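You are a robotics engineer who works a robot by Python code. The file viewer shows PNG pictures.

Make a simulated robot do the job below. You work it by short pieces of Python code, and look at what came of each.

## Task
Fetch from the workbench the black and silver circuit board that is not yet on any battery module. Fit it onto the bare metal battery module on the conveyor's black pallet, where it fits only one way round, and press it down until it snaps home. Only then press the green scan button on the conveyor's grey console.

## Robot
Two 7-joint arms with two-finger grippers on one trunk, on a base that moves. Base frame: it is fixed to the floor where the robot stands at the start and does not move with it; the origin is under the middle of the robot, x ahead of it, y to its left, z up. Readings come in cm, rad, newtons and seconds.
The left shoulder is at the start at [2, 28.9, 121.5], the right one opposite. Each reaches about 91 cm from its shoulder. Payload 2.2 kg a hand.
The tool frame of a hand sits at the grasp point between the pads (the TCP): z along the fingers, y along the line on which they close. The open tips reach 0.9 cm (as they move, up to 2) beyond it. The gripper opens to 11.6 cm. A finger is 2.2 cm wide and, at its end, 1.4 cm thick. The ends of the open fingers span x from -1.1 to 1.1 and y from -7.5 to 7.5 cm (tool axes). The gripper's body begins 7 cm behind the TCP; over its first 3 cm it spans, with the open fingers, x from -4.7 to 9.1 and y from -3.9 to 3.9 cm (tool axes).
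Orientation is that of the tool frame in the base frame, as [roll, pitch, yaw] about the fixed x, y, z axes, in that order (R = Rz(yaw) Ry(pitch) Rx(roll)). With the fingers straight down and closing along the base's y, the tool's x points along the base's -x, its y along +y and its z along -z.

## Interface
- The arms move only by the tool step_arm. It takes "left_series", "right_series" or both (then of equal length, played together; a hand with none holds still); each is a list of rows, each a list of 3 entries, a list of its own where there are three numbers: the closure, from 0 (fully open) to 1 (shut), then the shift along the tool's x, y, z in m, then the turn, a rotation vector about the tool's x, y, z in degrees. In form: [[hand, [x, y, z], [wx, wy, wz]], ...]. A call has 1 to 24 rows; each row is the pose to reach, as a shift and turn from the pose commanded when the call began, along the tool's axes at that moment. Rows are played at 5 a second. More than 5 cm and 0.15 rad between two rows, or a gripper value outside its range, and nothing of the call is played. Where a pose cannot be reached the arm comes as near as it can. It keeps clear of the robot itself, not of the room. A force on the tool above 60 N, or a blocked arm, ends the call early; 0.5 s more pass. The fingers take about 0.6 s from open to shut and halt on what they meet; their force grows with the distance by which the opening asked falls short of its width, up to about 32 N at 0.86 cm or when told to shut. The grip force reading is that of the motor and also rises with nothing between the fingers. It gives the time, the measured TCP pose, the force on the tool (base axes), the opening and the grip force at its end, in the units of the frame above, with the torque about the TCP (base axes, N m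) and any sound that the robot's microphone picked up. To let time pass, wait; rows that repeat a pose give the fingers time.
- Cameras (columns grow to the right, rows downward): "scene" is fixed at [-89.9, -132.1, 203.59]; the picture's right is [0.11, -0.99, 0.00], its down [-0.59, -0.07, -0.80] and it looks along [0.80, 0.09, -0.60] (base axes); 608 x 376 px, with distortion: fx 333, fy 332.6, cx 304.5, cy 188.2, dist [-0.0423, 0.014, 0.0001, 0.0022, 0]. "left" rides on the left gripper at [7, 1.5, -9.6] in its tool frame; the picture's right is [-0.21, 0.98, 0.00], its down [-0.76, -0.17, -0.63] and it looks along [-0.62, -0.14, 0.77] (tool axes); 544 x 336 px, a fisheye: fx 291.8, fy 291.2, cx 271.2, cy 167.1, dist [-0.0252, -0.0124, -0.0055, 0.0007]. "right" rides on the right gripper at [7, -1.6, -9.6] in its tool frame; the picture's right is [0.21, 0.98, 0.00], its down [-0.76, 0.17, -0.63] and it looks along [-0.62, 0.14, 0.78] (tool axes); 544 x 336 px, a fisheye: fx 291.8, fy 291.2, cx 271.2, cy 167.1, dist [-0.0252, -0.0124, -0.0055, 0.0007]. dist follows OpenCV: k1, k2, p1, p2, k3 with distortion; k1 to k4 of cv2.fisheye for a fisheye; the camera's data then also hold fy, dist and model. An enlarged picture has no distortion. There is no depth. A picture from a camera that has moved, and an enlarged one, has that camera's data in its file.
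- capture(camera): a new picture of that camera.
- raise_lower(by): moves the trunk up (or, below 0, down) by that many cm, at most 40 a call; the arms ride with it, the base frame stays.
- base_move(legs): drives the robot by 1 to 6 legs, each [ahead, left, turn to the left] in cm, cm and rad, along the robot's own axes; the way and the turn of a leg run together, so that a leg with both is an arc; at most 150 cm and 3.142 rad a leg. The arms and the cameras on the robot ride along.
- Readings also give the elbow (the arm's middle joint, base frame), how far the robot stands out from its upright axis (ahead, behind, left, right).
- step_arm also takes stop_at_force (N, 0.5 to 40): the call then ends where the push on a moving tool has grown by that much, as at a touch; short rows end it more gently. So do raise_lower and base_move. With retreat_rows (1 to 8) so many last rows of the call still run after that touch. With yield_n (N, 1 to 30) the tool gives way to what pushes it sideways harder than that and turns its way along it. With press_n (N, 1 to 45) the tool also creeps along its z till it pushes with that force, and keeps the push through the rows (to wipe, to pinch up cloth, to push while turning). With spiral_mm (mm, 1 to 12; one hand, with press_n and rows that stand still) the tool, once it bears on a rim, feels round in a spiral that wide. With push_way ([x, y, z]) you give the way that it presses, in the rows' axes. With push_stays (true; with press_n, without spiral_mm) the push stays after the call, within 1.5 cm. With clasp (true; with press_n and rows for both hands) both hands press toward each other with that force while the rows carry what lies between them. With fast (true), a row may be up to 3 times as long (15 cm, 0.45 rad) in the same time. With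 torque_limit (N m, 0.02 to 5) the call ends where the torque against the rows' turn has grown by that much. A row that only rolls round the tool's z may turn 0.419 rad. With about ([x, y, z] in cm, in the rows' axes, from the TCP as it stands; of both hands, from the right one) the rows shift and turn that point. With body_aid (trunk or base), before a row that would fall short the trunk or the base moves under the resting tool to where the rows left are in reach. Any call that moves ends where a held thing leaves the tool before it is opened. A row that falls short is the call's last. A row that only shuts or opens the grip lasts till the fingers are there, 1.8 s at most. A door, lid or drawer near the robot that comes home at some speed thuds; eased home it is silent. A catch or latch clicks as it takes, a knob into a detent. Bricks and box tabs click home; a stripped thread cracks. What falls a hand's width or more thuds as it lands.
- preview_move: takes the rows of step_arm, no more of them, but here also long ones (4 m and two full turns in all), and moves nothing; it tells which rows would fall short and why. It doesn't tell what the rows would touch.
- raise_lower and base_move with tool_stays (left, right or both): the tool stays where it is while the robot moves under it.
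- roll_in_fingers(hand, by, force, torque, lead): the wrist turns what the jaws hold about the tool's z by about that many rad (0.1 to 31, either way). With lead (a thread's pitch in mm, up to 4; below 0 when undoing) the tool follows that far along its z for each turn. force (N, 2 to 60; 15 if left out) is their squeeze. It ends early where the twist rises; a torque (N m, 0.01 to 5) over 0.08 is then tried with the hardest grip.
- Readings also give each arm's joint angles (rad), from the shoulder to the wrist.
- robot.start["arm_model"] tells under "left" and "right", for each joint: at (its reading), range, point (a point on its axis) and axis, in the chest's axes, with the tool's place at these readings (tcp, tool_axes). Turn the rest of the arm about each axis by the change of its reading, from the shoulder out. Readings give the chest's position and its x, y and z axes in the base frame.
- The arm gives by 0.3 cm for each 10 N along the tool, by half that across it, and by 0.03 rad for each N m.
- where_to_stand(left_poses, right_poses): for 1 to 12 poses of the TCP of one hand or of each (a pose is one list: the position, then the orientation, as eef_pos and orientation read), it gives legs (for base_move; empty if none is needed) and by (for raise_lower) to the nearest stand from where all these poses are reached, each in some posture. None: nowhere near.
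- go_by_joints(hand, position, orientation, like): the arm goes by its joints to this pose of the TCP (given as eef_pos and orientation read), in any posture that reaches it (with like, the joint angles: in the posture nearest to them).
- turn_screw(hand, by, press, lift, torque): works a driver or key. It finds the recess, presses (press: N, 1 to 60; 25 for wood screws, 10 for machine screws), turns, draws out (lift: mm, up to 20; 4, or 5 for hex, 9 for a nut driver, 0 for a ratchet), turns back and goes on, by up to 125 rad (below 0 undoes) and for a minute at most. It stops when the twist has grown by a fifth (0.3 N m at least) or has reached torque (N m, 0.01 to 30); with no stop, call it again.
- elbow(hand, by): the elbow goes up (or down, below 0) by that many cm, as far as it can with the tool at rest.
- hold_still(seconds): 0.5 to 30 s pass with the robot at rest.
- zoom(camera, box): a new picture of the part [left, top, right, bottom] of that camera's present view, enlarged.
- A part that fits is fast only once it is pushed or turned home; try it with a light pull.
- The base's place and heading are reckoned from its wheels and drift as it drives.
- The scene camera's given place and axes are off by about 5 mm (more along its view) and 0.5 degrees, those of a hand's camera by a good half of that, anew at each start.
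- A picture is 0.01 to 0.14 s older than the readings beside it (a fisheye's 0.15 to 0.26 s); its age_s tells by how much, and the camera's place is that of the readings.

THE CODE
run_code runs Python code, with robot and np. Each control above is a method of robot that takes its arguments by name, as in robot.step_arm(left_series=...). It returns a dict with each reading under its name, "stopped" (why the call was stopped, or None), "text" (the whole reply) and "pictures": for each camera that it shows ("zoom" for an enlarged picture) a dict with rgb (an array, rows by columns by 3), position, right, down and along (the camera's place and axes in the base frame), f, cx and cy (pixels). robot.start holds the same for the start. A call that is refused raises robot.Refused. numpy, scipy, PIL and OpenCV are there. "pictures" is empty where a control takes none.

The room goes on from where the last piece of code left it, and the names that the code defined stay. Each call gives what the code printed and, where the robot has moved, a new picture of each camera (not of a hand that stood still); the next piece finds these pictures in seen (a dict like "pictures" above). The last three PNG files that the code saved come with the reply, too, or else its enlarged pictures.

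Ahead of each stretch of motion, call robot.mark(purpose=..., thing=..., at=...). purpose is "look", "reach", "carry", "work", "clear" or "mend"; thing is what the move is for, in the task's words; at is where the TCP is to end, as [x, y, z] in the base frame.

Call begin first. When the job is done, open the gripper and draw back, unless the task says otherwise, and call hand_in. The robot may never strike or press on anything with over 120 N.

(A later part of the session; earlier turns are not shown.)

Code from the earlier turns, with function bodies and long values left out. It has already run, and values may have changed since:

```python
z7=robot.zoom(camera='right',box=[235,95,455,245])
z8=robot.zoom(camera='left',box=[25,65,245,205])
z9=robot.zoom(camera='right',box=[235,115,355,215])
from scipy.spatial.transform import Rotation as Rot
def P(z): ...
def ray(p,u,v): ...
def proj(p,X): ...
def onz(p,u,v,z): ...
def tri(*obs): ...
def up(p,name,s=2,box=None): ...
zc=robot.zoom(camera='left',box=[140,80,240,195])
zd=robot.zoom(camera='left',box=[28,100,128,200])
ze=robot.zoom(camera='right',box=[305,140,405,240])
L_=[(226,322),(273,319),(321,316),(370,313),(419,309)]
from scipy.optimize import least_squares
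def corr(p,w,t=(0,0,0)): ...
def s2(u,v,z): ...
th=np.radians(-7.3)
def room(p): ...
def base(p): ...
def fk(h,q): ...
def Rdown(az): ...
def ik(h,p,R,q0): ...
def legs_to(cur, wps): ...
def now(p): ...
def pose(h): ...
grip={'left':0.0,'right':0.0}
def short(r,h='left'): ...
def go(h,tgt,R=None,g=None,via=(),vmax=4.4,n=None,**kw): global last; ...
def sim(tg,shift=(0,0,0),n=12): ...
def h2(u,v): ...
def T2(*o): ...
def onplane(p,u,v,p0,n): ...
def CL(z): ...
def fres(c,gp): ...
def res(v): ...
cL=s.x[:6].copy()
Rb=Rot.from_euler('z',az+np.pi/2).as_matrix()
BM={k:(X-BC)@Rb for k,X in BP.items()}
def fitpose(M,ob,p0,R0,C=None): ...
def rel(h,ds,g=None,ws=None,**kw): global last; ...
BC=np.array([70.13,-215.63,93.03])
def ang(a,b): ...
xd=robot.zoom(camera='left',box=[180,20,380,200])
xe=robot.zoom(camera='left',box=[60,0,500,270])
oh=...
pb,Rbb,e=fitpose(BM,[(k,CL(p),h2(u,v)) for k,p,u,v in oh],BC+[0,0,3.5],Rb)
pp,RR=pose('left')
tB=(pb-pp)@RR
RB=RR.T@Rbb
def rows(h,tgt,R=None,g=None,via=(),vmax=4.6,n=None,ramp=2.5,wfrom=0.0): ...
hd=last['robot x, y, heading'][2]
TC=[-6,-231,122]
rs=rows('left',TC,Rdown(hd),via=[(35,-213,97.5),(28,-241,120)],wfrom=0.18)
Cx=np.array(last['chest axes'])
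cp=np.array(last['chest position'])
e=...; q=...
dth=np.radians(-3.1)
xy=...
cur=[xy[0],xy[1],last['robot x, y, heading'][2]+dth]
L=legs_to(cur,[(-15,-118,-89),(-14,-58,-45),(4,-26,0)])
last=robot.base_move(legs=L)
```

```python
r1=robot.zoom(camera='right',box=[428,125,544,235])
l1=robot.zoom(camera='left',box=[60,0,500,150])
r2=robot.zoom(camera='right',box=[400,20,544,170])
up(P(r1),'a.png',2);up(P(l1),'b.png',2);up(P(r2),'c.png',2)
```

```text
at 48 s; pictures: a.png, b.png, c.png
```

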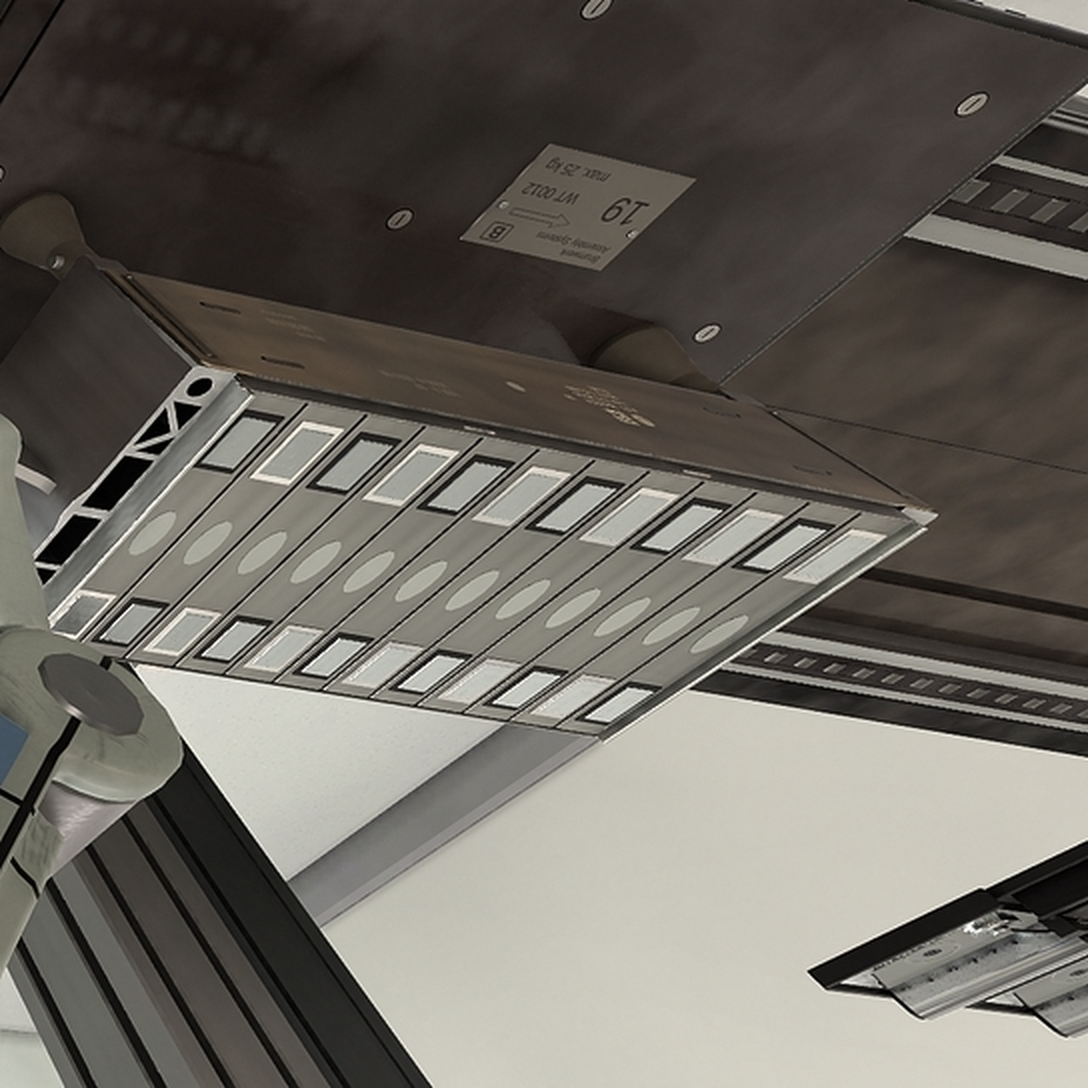

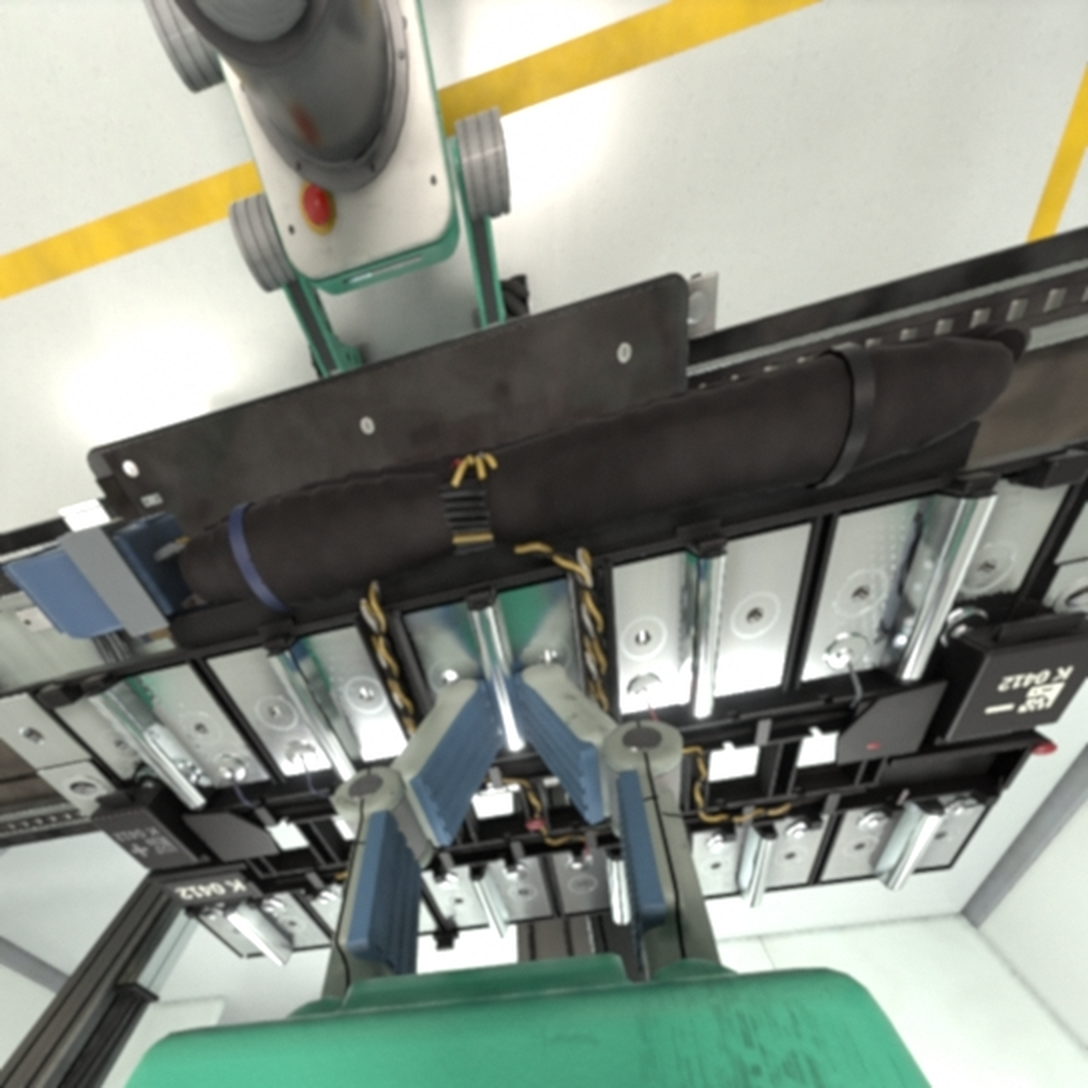

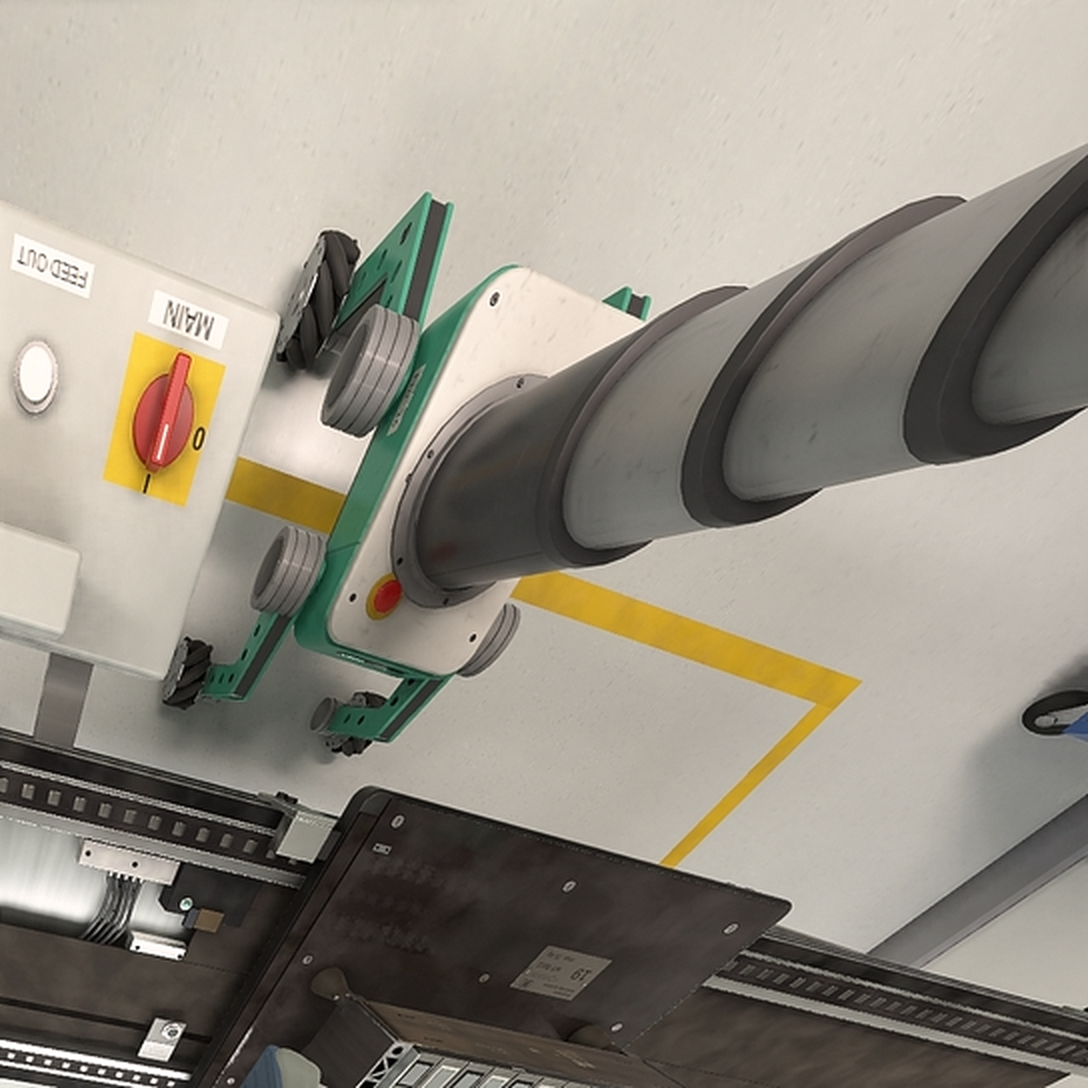

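```python
O=[]  # name, zoom, cam, epoch, u, v
def add(z,cam,ep,d,two=False):
    for k,uv in d.items(): O.append((k,z,cam,ep,h2(*uv) if two else uv))
add(z8,'L',0,{'sFR':(55,56),'sFM':(277,55),'sFL':(495,34),'sMR':(155,204),'sMM':(325,170),'sML':(519,175)})
add(z7,'R',0,{'sFM':(364,28),'sMR':(74,81),'sMM':(291,135),'sML':(455,217)})
add(zd,'L',0,{'sMR':(209,75),'sMM':(517,12),**{'o%d'%(i+1):L_[i] for i in range(5)}})
add(z9,'R',0,{'Rn':(225,132),'Rf':(100,397),'o1':(220,306),'o2':(286,326),'o3':(350,344),'o4':(413,362),'o5':(474,379)})
add(ze,'R',0,{'o4':(178,255),'o5':(243,274),'o6':(306,292),'o7':(367,310)})
add(zc,'L',0,{'Ln':(339,141),'Lf':(421,456)})
add(l1,'L',1,{'sFR':(130,467),'sFM':(367,425),'sFL':(624,352)},True)
add(r2,'R',1,{'sFR':(397,821),'sFM':(569,886),'sFL':(731,928),'sMR':(307,959)},True)
add(r1,'R',1,{'sFM':(595,7),'sFL':(971,104),'sMM':(399,218),'sML':(707,332),'Rn':(200,386),**{'o%d'%(i+1):uv for i,uv in enumerate([(153,533),(208,543),(263,553),(316,563),(369,572),(421,581),(473,591),(523,600),(574,608),(623,617),(672,626),(720,635)])}},True)
SN=['sFR','sFM','sFL','sMR','sMM','sML']
cL0=cL.copy()
def unpack(v):
    return dict(cR=v[:6],cL=v[6:12],od=v[12:18],m=v[18:22],pitch=v[22],hole=v[23:26],sz=v[26],s=v[27:39].reshape(6,2))
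def pts(U,k):
    Rm=Rot.from_euler('z',U['m'][3]).as_matrix()
    if k[0]=='s': return np.r_[U['s'][SN.index(k)],U['sz']]
    if k[0]=='o': return U['m'][:3]+Rm@[0,(int(k[1:])-6.5)*U['pitch'],0]
    return U['m'][:3]+Rm@(U['hole']*[-1 if k[1]=='n' else 1,-1 if k[0]=='R' else 1,1])
PV=np.array([60,-31,100.])
def tonow(U,X): return Rot.from_rotvec(U['od'][3:]).apply(X-PV)+PV+U['od'][:3]
def bres(v):
    U=unpack(v);r=[]
    for k,z,cam,ep,uv in O:
        c=U['c'+cam];X=pts(U,k)
        if ep: X=tonow(U,X)
        r+=list((proj(corr(P(z),c[:3],c[3:]),X)[0]-uv)/0.8)
    return np.r_[r,U['cR'][:3]/0.005,U['cR'][3:]/0.3,(U['cL']-cL0)[:3]/0.003,(U['cL']-cL0)[3:]/0.15,U['od'][2]/0.15,U['od'][3:5]/0.003]
v0=np.r_[np.zeros(6),cL,np.zeros(6),60.5,-31.3,100,-0.135,2.71,6.7,17.3,-0.7,85,np.array([onz(P(z8),*o[4],85)[:2] for o in O[:6]]).ravel()]
s=least_squares(bres,v0);U=unpack(s.x);print(U,np.sqrt(np.mean(s.fun**2)))
MC=tonow(U,U['m'][:3]);myaw=U['m'][3]+U['od'][5];print(MC,np.degrees(myaw))
cR=U['cR'].copy()
def CR(z): return corr(P(z) if 'pictures' in z else z,cR[:3],cR[3:])
Rm=Rot.from_euler('z',myaw).as_matrix();Rm0=Rot.from_euler('z',U['m'][3]).as_matrix()
# lips
def lipres(X,ob):
    return np.concatenate([proj(corr(P(z),U['c'+cam][:3],U['c'+cam][3:]),tonow(U,U['m'][:3]+Rm0@X) if ep else U['m'][:3]+Rm0@X)[0]-uv for z,cam,ep,uv in ob])
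for nm,ob in {'lipRn':[(z9,'R',0,(258,120)),(r1,'R',1,h2(236,374)),(zd,'L',0,(95,207))],'lipLf':[(zc,'L',0,(395,490)),(r1,'R',1,h2(603,743))],'lipRf':[(z9,'R',0,(119,433)),(zd,'L',0,(279,425))],'lugR':[(ze,'R',0,(250,81)),(zd,'L',0,(312,184)),(r1,'R',1,h2(480,430))]}.items():
    s_=least_squares(lipres,np.zeros(3),args=(ob,));print(nm,s_.x,s_.fun)
```

```text
{'cR': array([ 0.044,  0.024,  0.007, -2.982,  1.405,  1.645]), 'cL': array([-0.009, -0.031, -0.014,  0.286, -0.274, -0.383]), 'od': array([-3.464,  3.989, -1.441,  0.005,  0.051,  0.025]), 'm': array([ 59.969, -32.611, 100.899,  -0.128]), 'pitch': np.float64(2.8685822712681883), 'hole': array([ 6.452, 17.91 , -0.853]), 'sz': np.float64(86.58709946781042), 's': array([[ 34.447, -50.834],
       [ 39.262, -30.304],
       [ 41.627,  -9.376],
       [ 48.552, -52.866],
       [ 49.378, -31.822],
       [ 54.13 , -11.593]])} 9.694527951599431
[ 56.59  -28.626  99.451] -5.908097790006171
lipRn [ -7.358 -17.444  -0.201] [-0.08  -0.484 -0.401  3.846 -0.012 -1.829]
lipLf [ 7.45  16.579  0.407] [ 0.012  0.231  0.096 -0.595]
lipRf [  7.011 -17.196   0.142] [ -1.749   6.83   -0.529 -11.416]
lugR [-6.994 -6.403 -0.707] [  8.699  -3.185  -3.411   6.862 -13.604  -0.018]
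at 48 s; pictures: none, as the robot has not moved
```

```python
for k in SN:
    for kk,z,cam,ep,uv in O:
        if kk==k: print(k,cam,ep,onz(P(z),*uv,86))
```

```text
sFR L 0 [ 35.152 -48.283  86.   ]
sFR L 1 [ 31.438 -45.208  86.   ]
sFR R 1 [ 31.949 -45.473  86.   ]
sFM L 0 [ 39.496 -28.262  86.   ]
sFM R 0 [ 40.009 -28.423  86.   ]
sFM L 1 [ 34.971 -24.985  86.   ]
sFM R 1 [ 35.453 -25.034  86.   ]
sFM R 1 [ 35.502 -25.047  86.   ]
sFL L 0 [42.315 -8.132 86.   ]
sFL L 1 [36.918 -4.835 86.   ]
sFL R 1 [37.418 -4.695 86.   ]
sFL R 1 [37.456 -4.678 86.   ]
sMR L 0 [ 48.94  -50.411  86.   ]
sMR R 0 [ 49.49  -50.642  86.   ]
sMR L 0 [ 48.992 -50.326  86.   ]
sMR R 1 [ 45.852 -47.007  86.   ]
sMM L 0 [ 49.712 -29.808  86.   ]
sMM R 0 [ 50.236 -30.096  86.   ]
sMM L 0 [ 49.685 -29.824  86.   ]
sMM R 1 [ 45.694 -26.304  86.   ]
sML L 0 [54.664 -9.819 86.   ]
sML R 0 [55.166 -9.903 86.   ]
sML R 1 [49.88  -5.839 86.   ]
at 48 s; pictures: none, as the robot has not moved
```

```python
O=[(('o%d'%(int(k[1:])+1)) if z is ze else k,z,cam,ep,uv) for k,z,cam,ep,uv in O]
s=least_squares(bres,v0);U=unpack(s.x);print(U,np.sqrt(np.mean(s.fun**2)))
MC=tonow(U,U['m'][:3]);myaw=U['m'][3]+U['od'][5];print(MC,np.degrees(myaw))
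cR=U['cR'].copy();print(cL0)
Rm=Rot.from_euler('z',myaw).as_matrix();Rm0=Rot.from_euler('z',U['m'][3]).as_matrix()
for nm,ob in {'lipRn':[(z9,'R',0,(258,120)),(r1,'R',1,h2(236,374)),(zd,'L',0,(95,207))],'lipLf':[(zc,'L',0,(395,490)),(r1,'R',1,h2(603,743))],'lipRf':[(z9,'R',0,(119,433)),(zd,'L',0,(279,425))],'lugR':[(ze,'R',0,(250,81)),(zd,'L',0,(312,184)),(r1,'R',1,h2(480,430))]}.items():
    s_=least_squares(lipres,np.zeros(3),args=(ob,));print(nm,s_.x,s_.fun)
```

```text
{'cR': array([ 0.002, -0.003, -0.002, -0.043,  0.092, -0.053]), 'cL': array([-0.005,  0.   , -0.   , -0.146,  0.203,  0.161]), 'od': array([-4.495,  4.103,  0.052, -0.   ,  0.001,  0.041]), 'm': array([ 60.843, -31.516, 100.166,  -0.139]), 'pitch': np.float64(2.6970295643712014), 'hole': array([ 6.763, 17.338, -0.758]), 'sz': np.float64(85.86590398527665), 's': array([[ 35.638, -48.716],
       [ 40.01 , -28.59 ],
       [ 42.805,  -8.429],
       [ 49.52 , -50.848],
       [ 50.227, -30.223],
       [ 55.181, -10.093]])} 0.3761394182651278
[ 56.369 -27.378 100.218] -5.616205455472452
[-0.005 -0.002 -0.001 -0.151  0.229  0.15 ]
lipRn [ -7.583 -16.592  -0.392] [-2.601  5.207  0.49   2.202  0.049 -9.545]
lipLf [ 7.555 16.288  0.254] [-0.    -0.005 -0.002  0.012]
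lipRf [  7.307 -16.296   0.444] [-0.105  0.349 -0.011 -0.539]
lugR [-7.546 -5.476 -0.332] [-0.222  1.064 -0.09  -1.192 -0.165 -0.658]
at 48 s; pictures: none, as the robot has not moved
```

```python
cL=U['cL'].copy()
pB=MC+[0,0,0.3+2.2]
Rt=Rm@RB.T;Tt=pB-Rt@tB;print(Tt,Rot.from_matrix(Rt).as_euler('xyz'))
rs=rows('left',Tt,Rt,via=[Tt+[0,0,11]],vmax=3.6);print(len(rs))
rr=[[min(1.0,(i+1)/6),[0,0,0],[0,0,0]] for i in range(len(rs))]
pv=robot.preview_move(left_series=rs)['text'];print(pv)
if pv.startswith('every'):
    robot.mark(purpose='carry',thing='circuit board onto the bare battery module',at=Tt.tolist())
    last=robot.step_arm(left_series=rs,right_series=rr);grip['right']=1.0;print(last['text'])
    r3=robot.zoom(camera='right',box=[415,130,544,235])
    l2=robot.zoom(camera='left',box=[0,110,140,280])
    l3=robot.zoom(camera='left',box=[470,20,544,215])
    up(P(r3),'a.png',2);up(P(l2),'b.png',2);up(P(l3),'c.png',2)
```

```text
[ 52.257 -26.989 104.807] [ 3.136 -0.     3.042]
9
every row is in reach
time_s: 50.5
left_eef_pos: [52.2, -26.88, 104.9]
left_orientation: [3.131, 0.003, 3.039]
left_wrist_force: [-0.2, 0.6, -4.9]
left_ft_torque: [-0.01, 0.04, 0.01]
left_grip_width: 0.75
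left_grip_force: 31.7
left_joint angles: [1.778, 0.236, 1.424, 1.552, -1.375, -1.487, 1.292]
left_elbow: [42.57, 5.43, 128.22]
right_eef_pos: [32.44, -81.19, 127.29]
right_orientation: [3.138, 0.001, 3.042]
right_wrist_force: [0.6, 0.1, -0.4]
right_ft_torque: [0.01, 0.0, -0.01]
right_grip_width: 0.01
right_grip_force: 22.6
right_joint angles: [2.939, -0.021, -0.74, 1.777, 0.168, -1.229, -0.784]
right_elbow: [10.45, -56.0, 156.64]
left joints allow a turn about the tool's z of: [4.189, -1.745]
right joints allow a turn about the tool's z of: [4.538, -2.269]
trunk travel left (down, up): [-35.7, 13.3]
robot x, y, heading: [1.87, -25.12, -0.095]
stands out: [54.9, 30.6, 40.9, 58.6]
chest position: [2.52, -25.08, 121.29]
chest axes: [[0.995, -0.0996, -0.0042], [0.0996, 0.995, 0.0014], [0.0041, -0.0018, 1.0]]
stops so far: 1
at 51 s; pictures: scene, right, left, a.png, b.png, c.png
```

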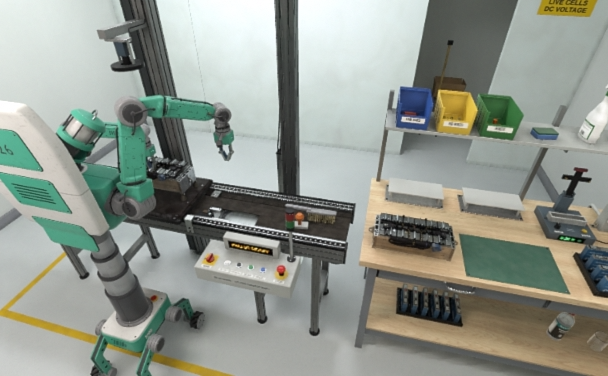

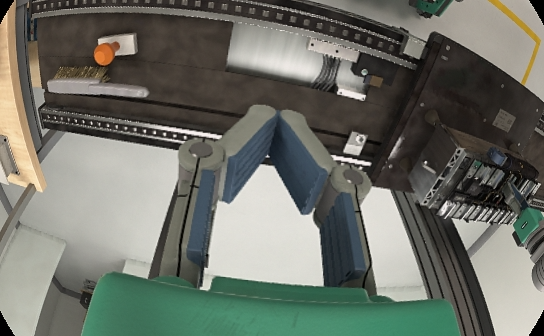

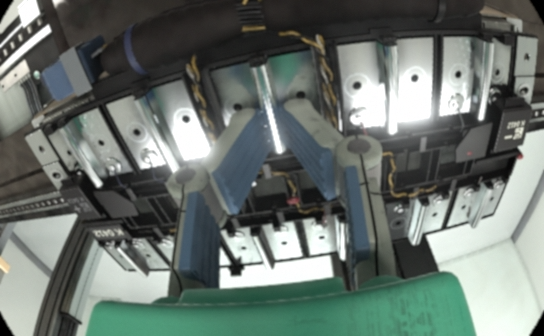

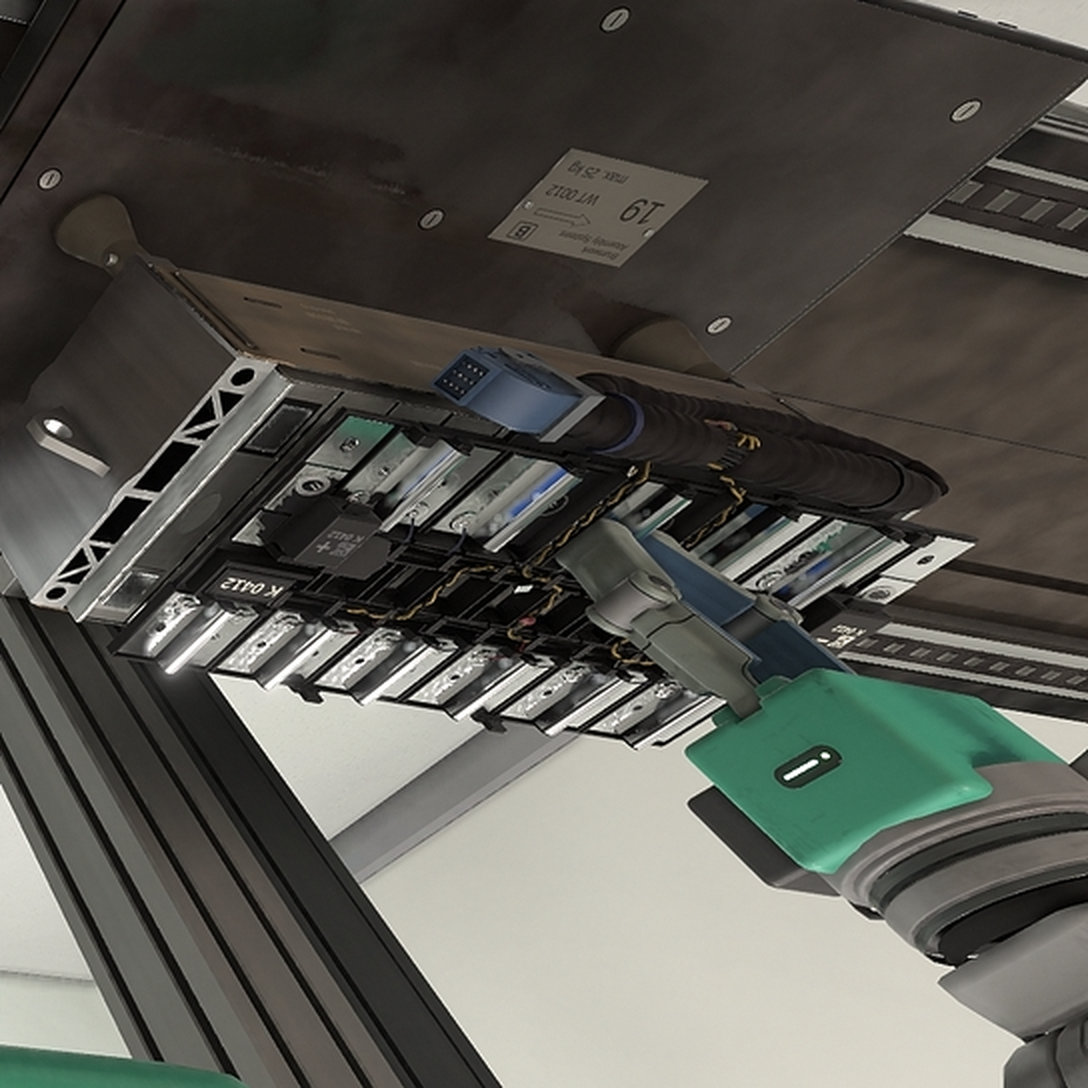

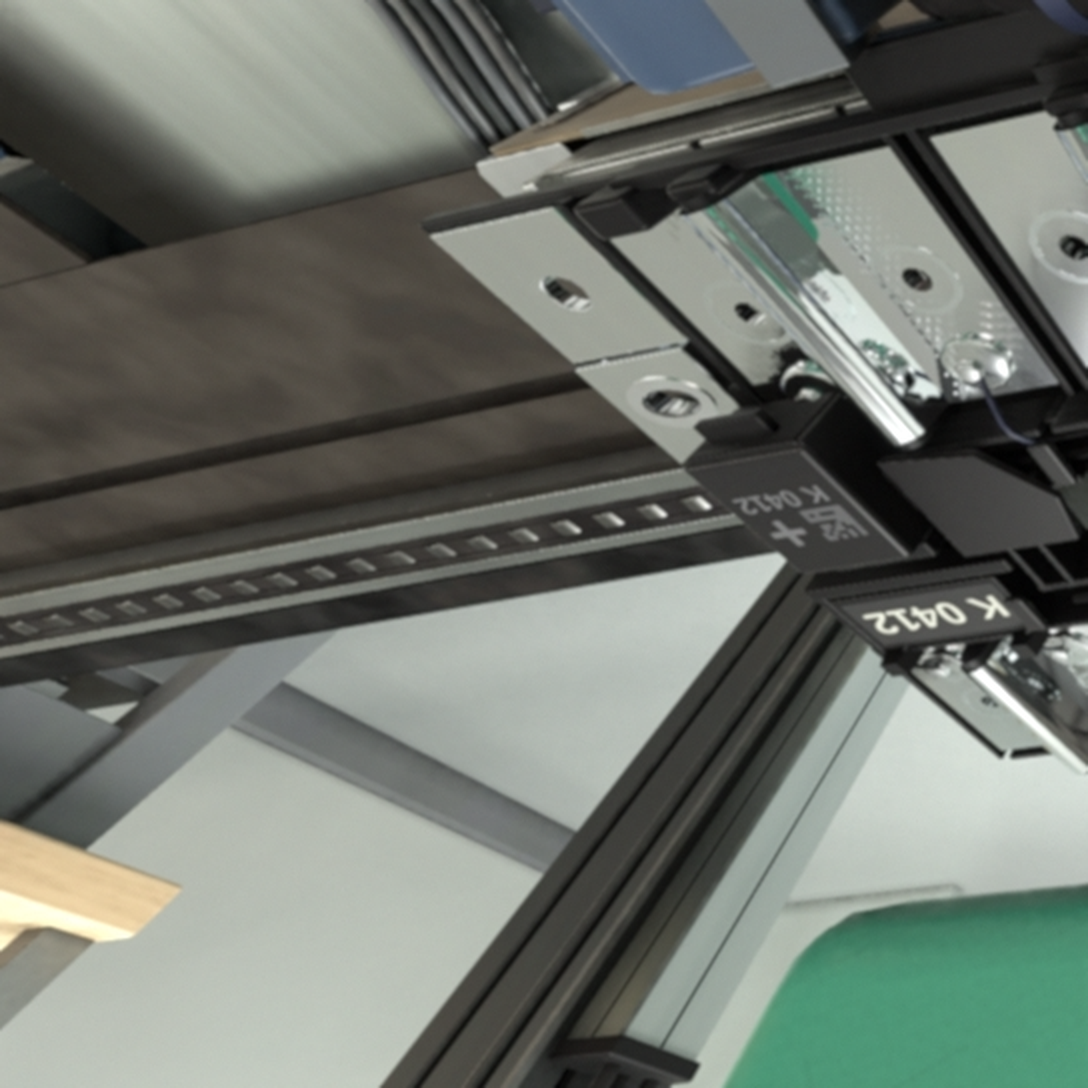

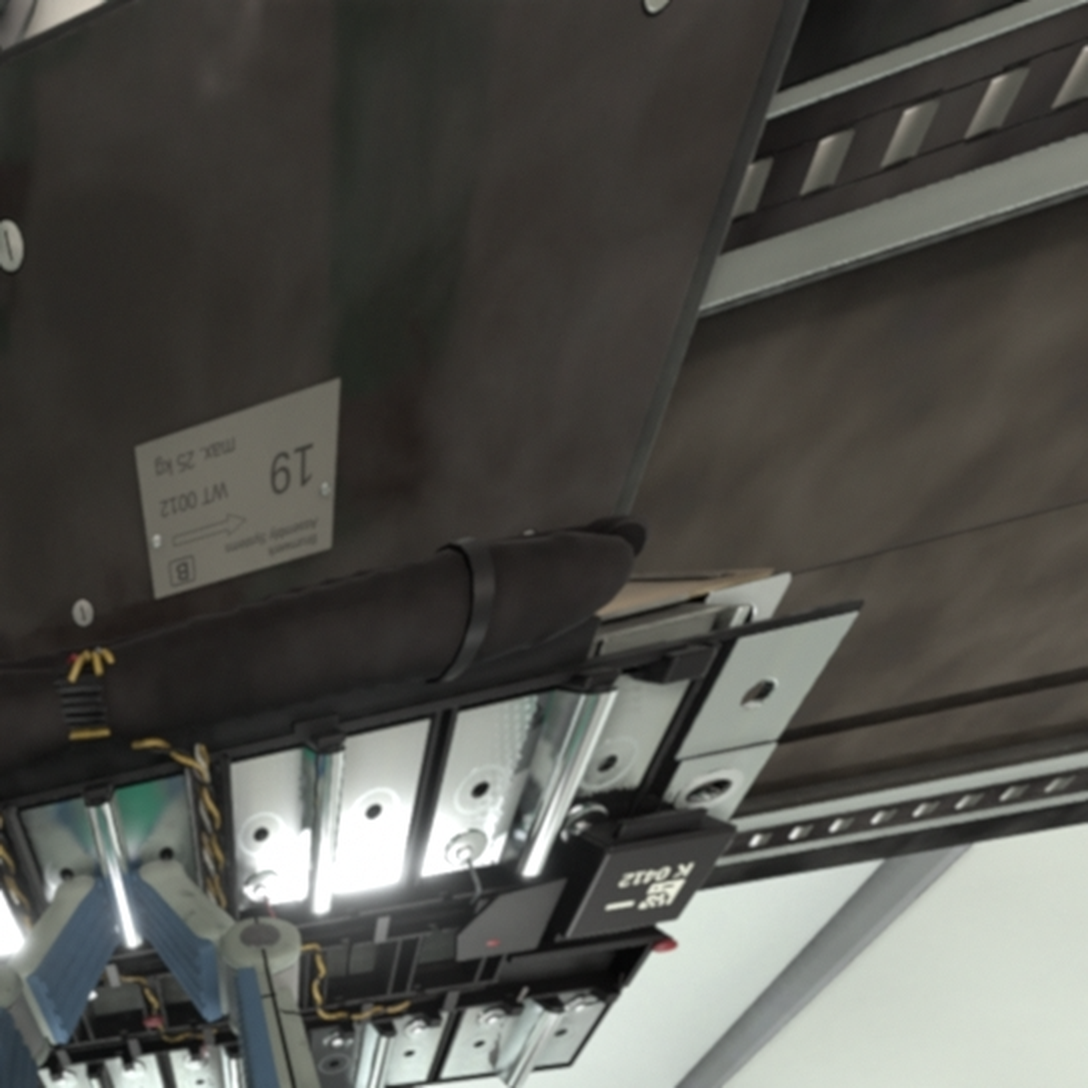

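```python
l4=robot.zoom(camera='left',box=[15,105,85,185])
l5=robot.zoom(camera='left',box=[490,10,544,90])
r4=robot.zoom(camera='right',box=[418,142,500,222])
up(P(l4),'a.png',2);up(P(l5),'b.png',2);up(P(r4),'c.png',2)
```

```text
at 51 s; pictures: a.png, b.png, c.png
```

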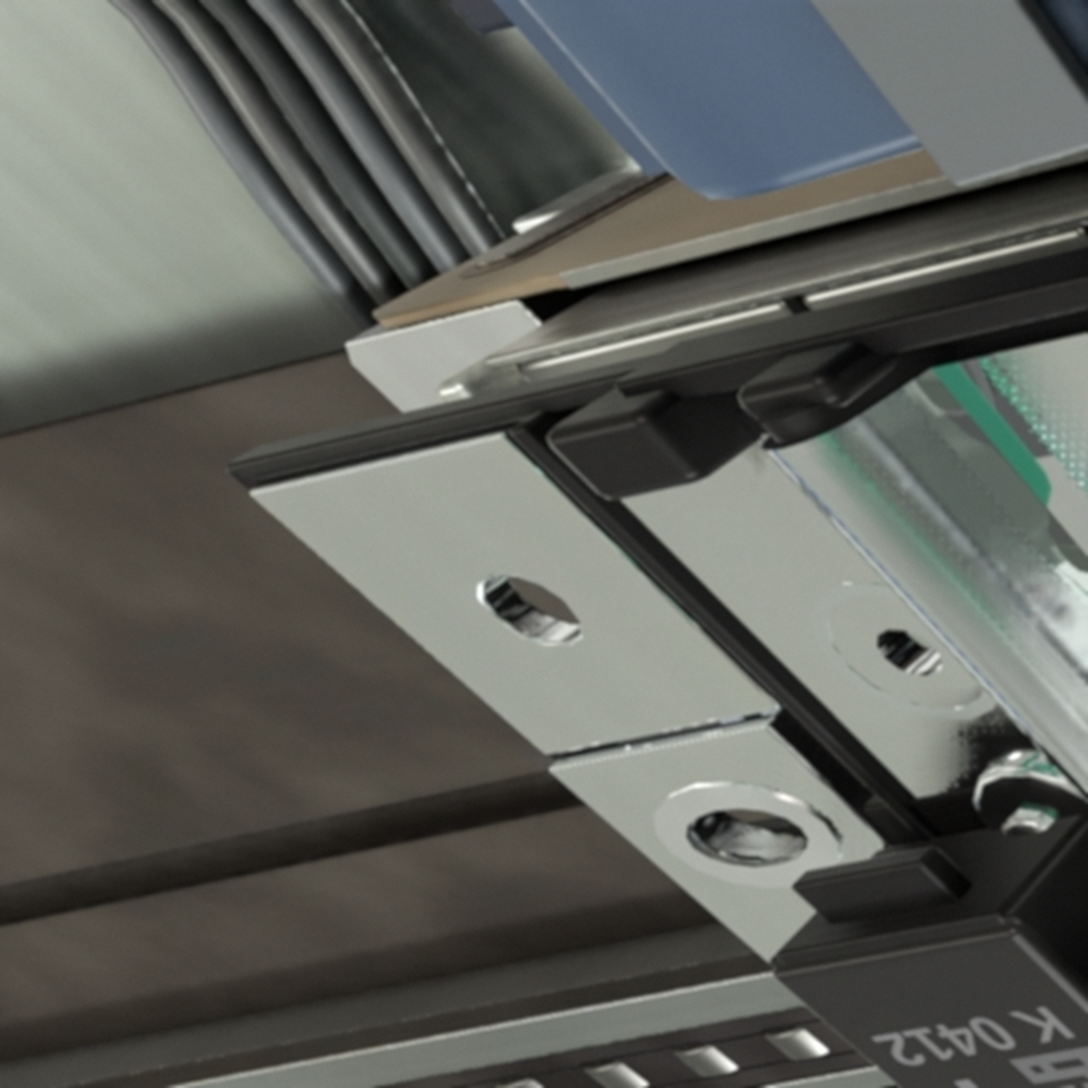

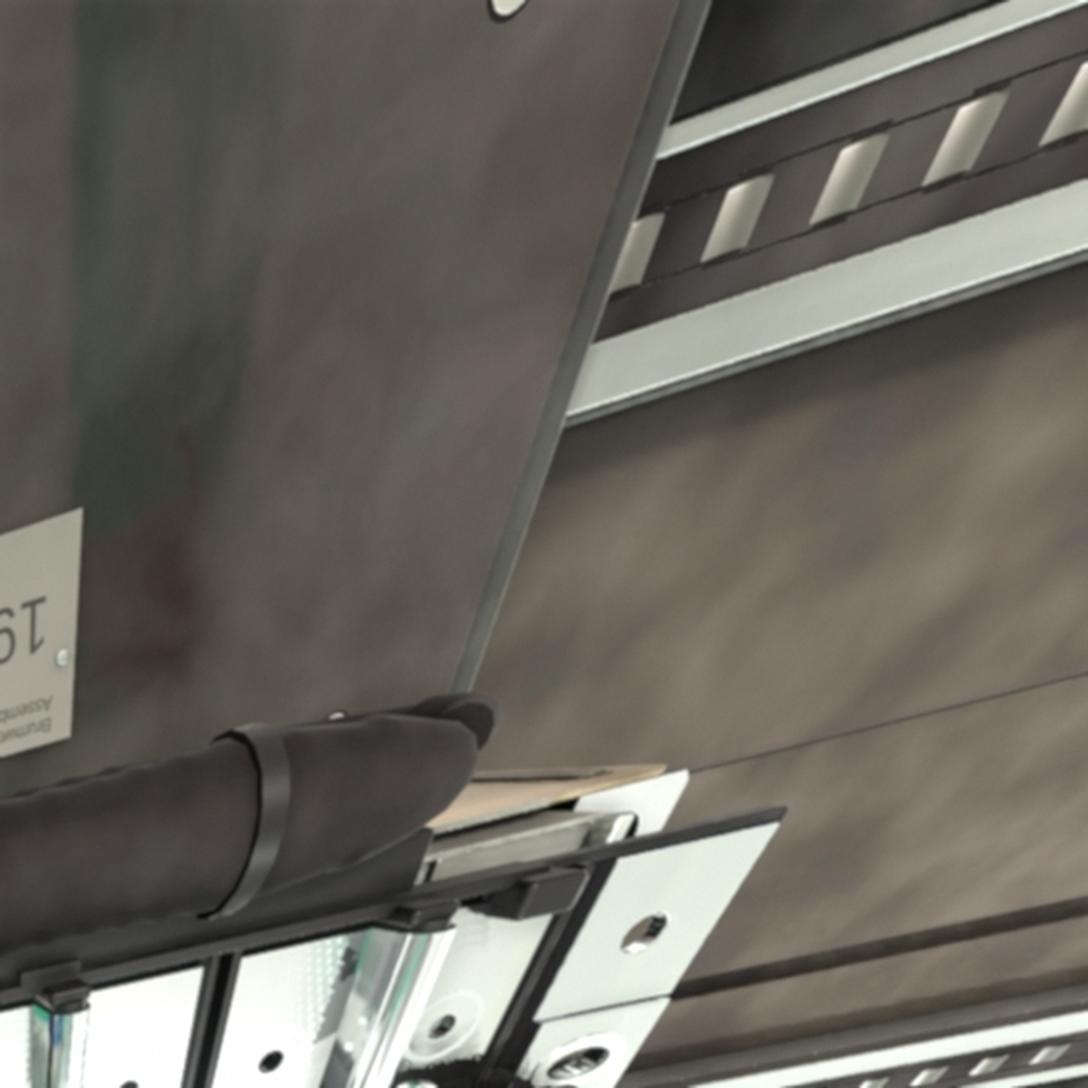

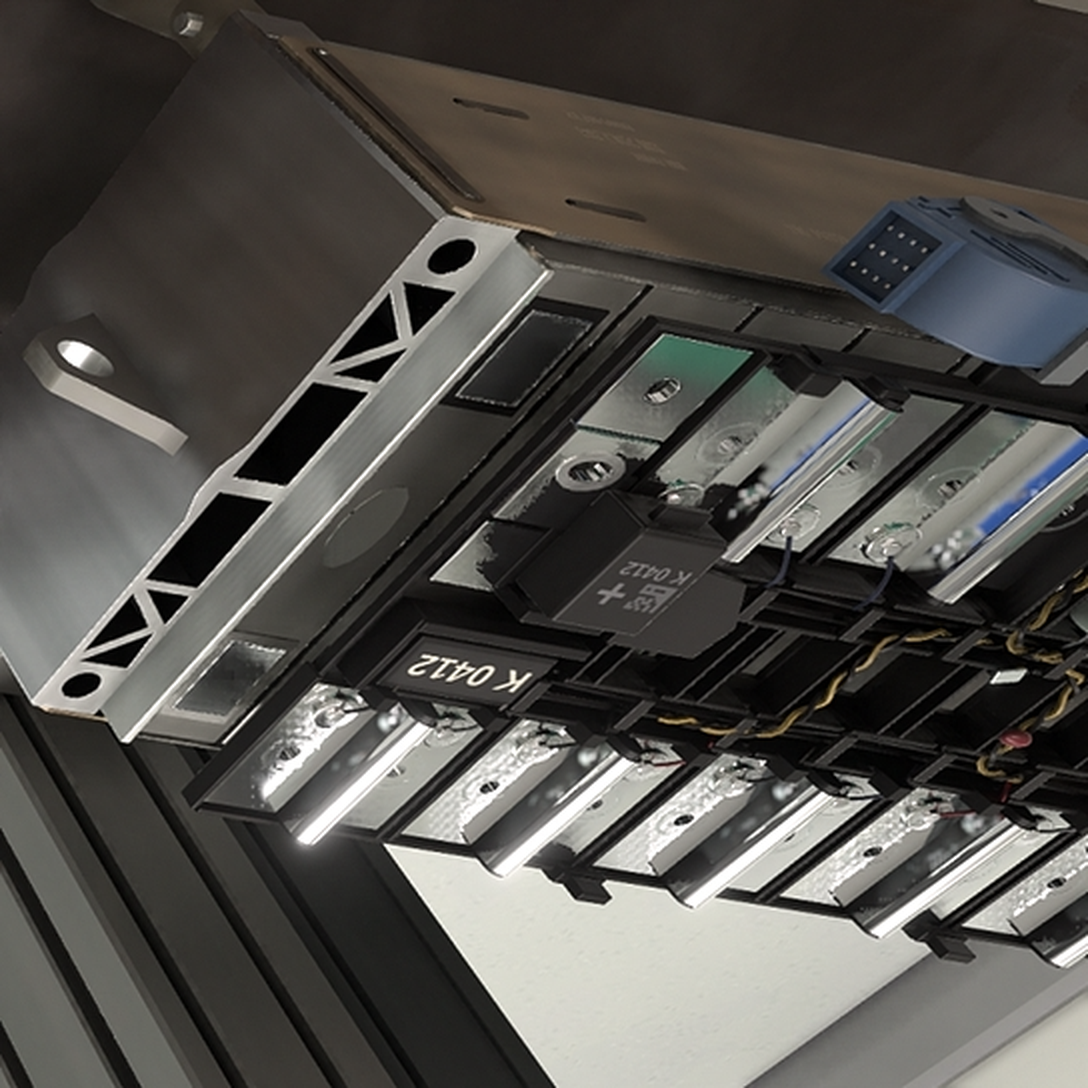

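```python
MM={k:(pts(U,k)-U['m'][:3])@Rm0 for k in SN+['Rn','Rf','Ln','Lf','o1']}
zh_=U['hole'][2]
cRn=(onz(CR(z9),212,105,U['m'][2]+zh_)-U['m'][:3])@Rm0;cLn=(onz(CL(zc),361,113,U['m'][2]+zh_)-U['m'][:3])@Rm0;print(cRn,cLn)
for k,uv in {'la':(548,143),'lb':(697,178),'lc':(601,271),'ld':(459,239)}.items(): MM[k]=(onz(CR(r1),*h2(*uv),MC[2]+MM['sMM'][2])-MC)@Rm
B2=dict(BM)
for i in range(2,12): B2['n%d'%i]=np.array([-5.19,(6-2*(i//2))*2.697+(1.42 if i%2==0 else -1.42),0])
for i in range(1,13): B2['f%d'%i]=np.array([5.19,(5-2*((i-1)//2))*2.697+(1.42 if i%2==1 else -1.42),0])
def relfit(OM,OB):
    def f(v):
        cam={'L':v[:6],'R':v[6:12]};b=v[12:18];sh=v[18:]
        M=dict(MM);M['cR']=np.array([sh[0],-sh[1],zh_]);M['cL']=np.array([sh[0],sh[1],zh_])
        B=dict(B2);B['n12']=sh[2:5]*[1,-1,1];B['n1']=sh[2:5]
        Rb_=Rot.from_rotvec(b[3:]).as_matrix();r=[]
        for OO,isb in((OM,0),(OB,1)):
            for z,c,d in OO:
                q=corr((CL if c=='L' else CR)(z),cam[c][:3],cam[c][3:])
                X=np.array([b[:3]+Rb_@B[k] if isb else M[k] for k in d])
                r+=list((proj(q,MC+X@Rm.T)-np.array([h2(*uv) for uv in d.values()])).ravel()/0.6)
        return np.r_[r,v[:3]/0.01,v[3:6]/0.4,v[6:9]/0.01,v[9:12]/0.4,(sh[0]-(cRn[0]+cLn[0])/2)/0.05,(sh[1]-(cLn[1]-cRn[1])/2)/0.05]
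    s=least_squares(f,np.r_[np.zeros(12),0,0,2,0,0,0,-7.5,17.9,-6,15.1,0.1])
    C=np.sqrt(np.diag(np.linalg.inv(s.jac.T@s.jac)))
    print('board',s.x[12:15],np.degrees(s.x[15:18]),'sd',C[12:15],np.degrees(C[15:18]),'shape',s.x[18:],'rms',np.sqrt(np.mean(s.fun**2)),'max',np.abs(s.fun).max());print('cams',s.x[:12])
    return s.x
OM=[(l3,'L',{'sMM':(82,612),'sFM':(9,245),'la':(135,447),'lb':(341,378),'lc':(331,549),'ld':(154,599)}),(l4,'L',{'cR':(345,344)}),(l5,'L',{'cL':(689,769)}),
(r3,'R',{'sFM':(616,20),'sFL':(965,111),'sMR':(50,179),'sMM':(431,218),'sML':(719,325),'la':(569,148),'lb':(708,180),'lc':(618,267),'ld':(487,238)}),(r4,'R',{'Rn':(451,257),'Rf':(81,684),'cR':(440,217),'o1':(366,527)})]
OB=[(l4,'L',{'n12':(529,611),'n11':(910,653)}),(l5,'L',{'n1':(646,933),'n2':(443,1026)}),(l3,'L',{'n3':(481,790),'n4':(374,811),'n5':(261,833),'n6':(167,854),'n7':(68,875),'f1':(563,1033),'f2':(482,1044),'f3':(409,1053)}),(l2,'L',{'n10':(917,279),'n9':(1076,247),'f12':(989,702)}),
(r4,'R',{'n12':(663,390),'f10':(489,788),'f8':(683,820),'f6':(873,852),'f4':(1057,884)}),(r3,'R',{'n1':(925,561)})]
v=relfit(OM,OB)
```

```text
[ -7.604 -18.176  -0.758] [-7.667 18.262 -0.758]
board [-0.184  0.131  2.766] [ 0.543 -0.076 -0.308] sd [0.025 0.03  0.03 ] [0.083 0.132 0.041] shape [-7.631 18.242 -6.126 14.624  0.026] rms 1.1352529434133756 max 4.2607441556956855
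cams [ 0.001 -0.003  0.003  0.017 -0.137 -0.1   -0.006  0.001  0.001  0.075 -0.254 -0.225]
at 51 s; pictures: none, as the robot has not moved
```

```python
d=Rm@np.array([0.18,-0.13,0]);w=Rm@np.array([-0.45,0.05,0.31]);pp,RR=pose('left')
robot.mark(purpose='carry',thing='circuit board onto the bare battery module',at=(pp+d+[0,0,-2.3]).tolist())
zs=(-0.35,-0.8,-1.2,-1.5,-1.75,-2.0,-2.2,-2.4,-2.6)
rel('left',[d+[0,0,z] for z in zs],ws=[w]*len(zs),stop_at_force=6)
l6=robot.zoom(camera='left',box=[0,110,140,280])
l7=robot.zoom(camera='left',box=[470,20,544,215])
r5=robot.zoom(camera='right',box=[418,142,500,222])
up(P(l6),'a.png',2);up(P(l7),'b.png',2);up(P(r5),'c.png',2)
```

```text
time_s: 52.5
left_eef_pos: [52.35, -27.02, 103.06]
left_orientation: [-3.141, 0.0, 3.048]
left_wrist_force: [0.0, -0.9, -3.0]
left_ft_torque: [-0.04, -0.03, -0.02]
left_grip_width: 0.75
left_grip_force: 31.3
left_joint angles: [1.759, 0.236, 1.4, 1.552, -1.386, -1.445, 1.295]
left_elbow: [42.94, 5.39, 127.51]
left joints allow a turn about the tool's z of: [4.189, -1.745]
robot x, y, heading: [1.86, -25.12, -0.095]
stops so far: 1
stopped in row 8 (left hand): the force on the tool changed by as much as was asked; the commanded pose now lies on the row's line, as far along as the tool got
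at 53 s; pictures: scene, left, a.png, b.png, c.png
```

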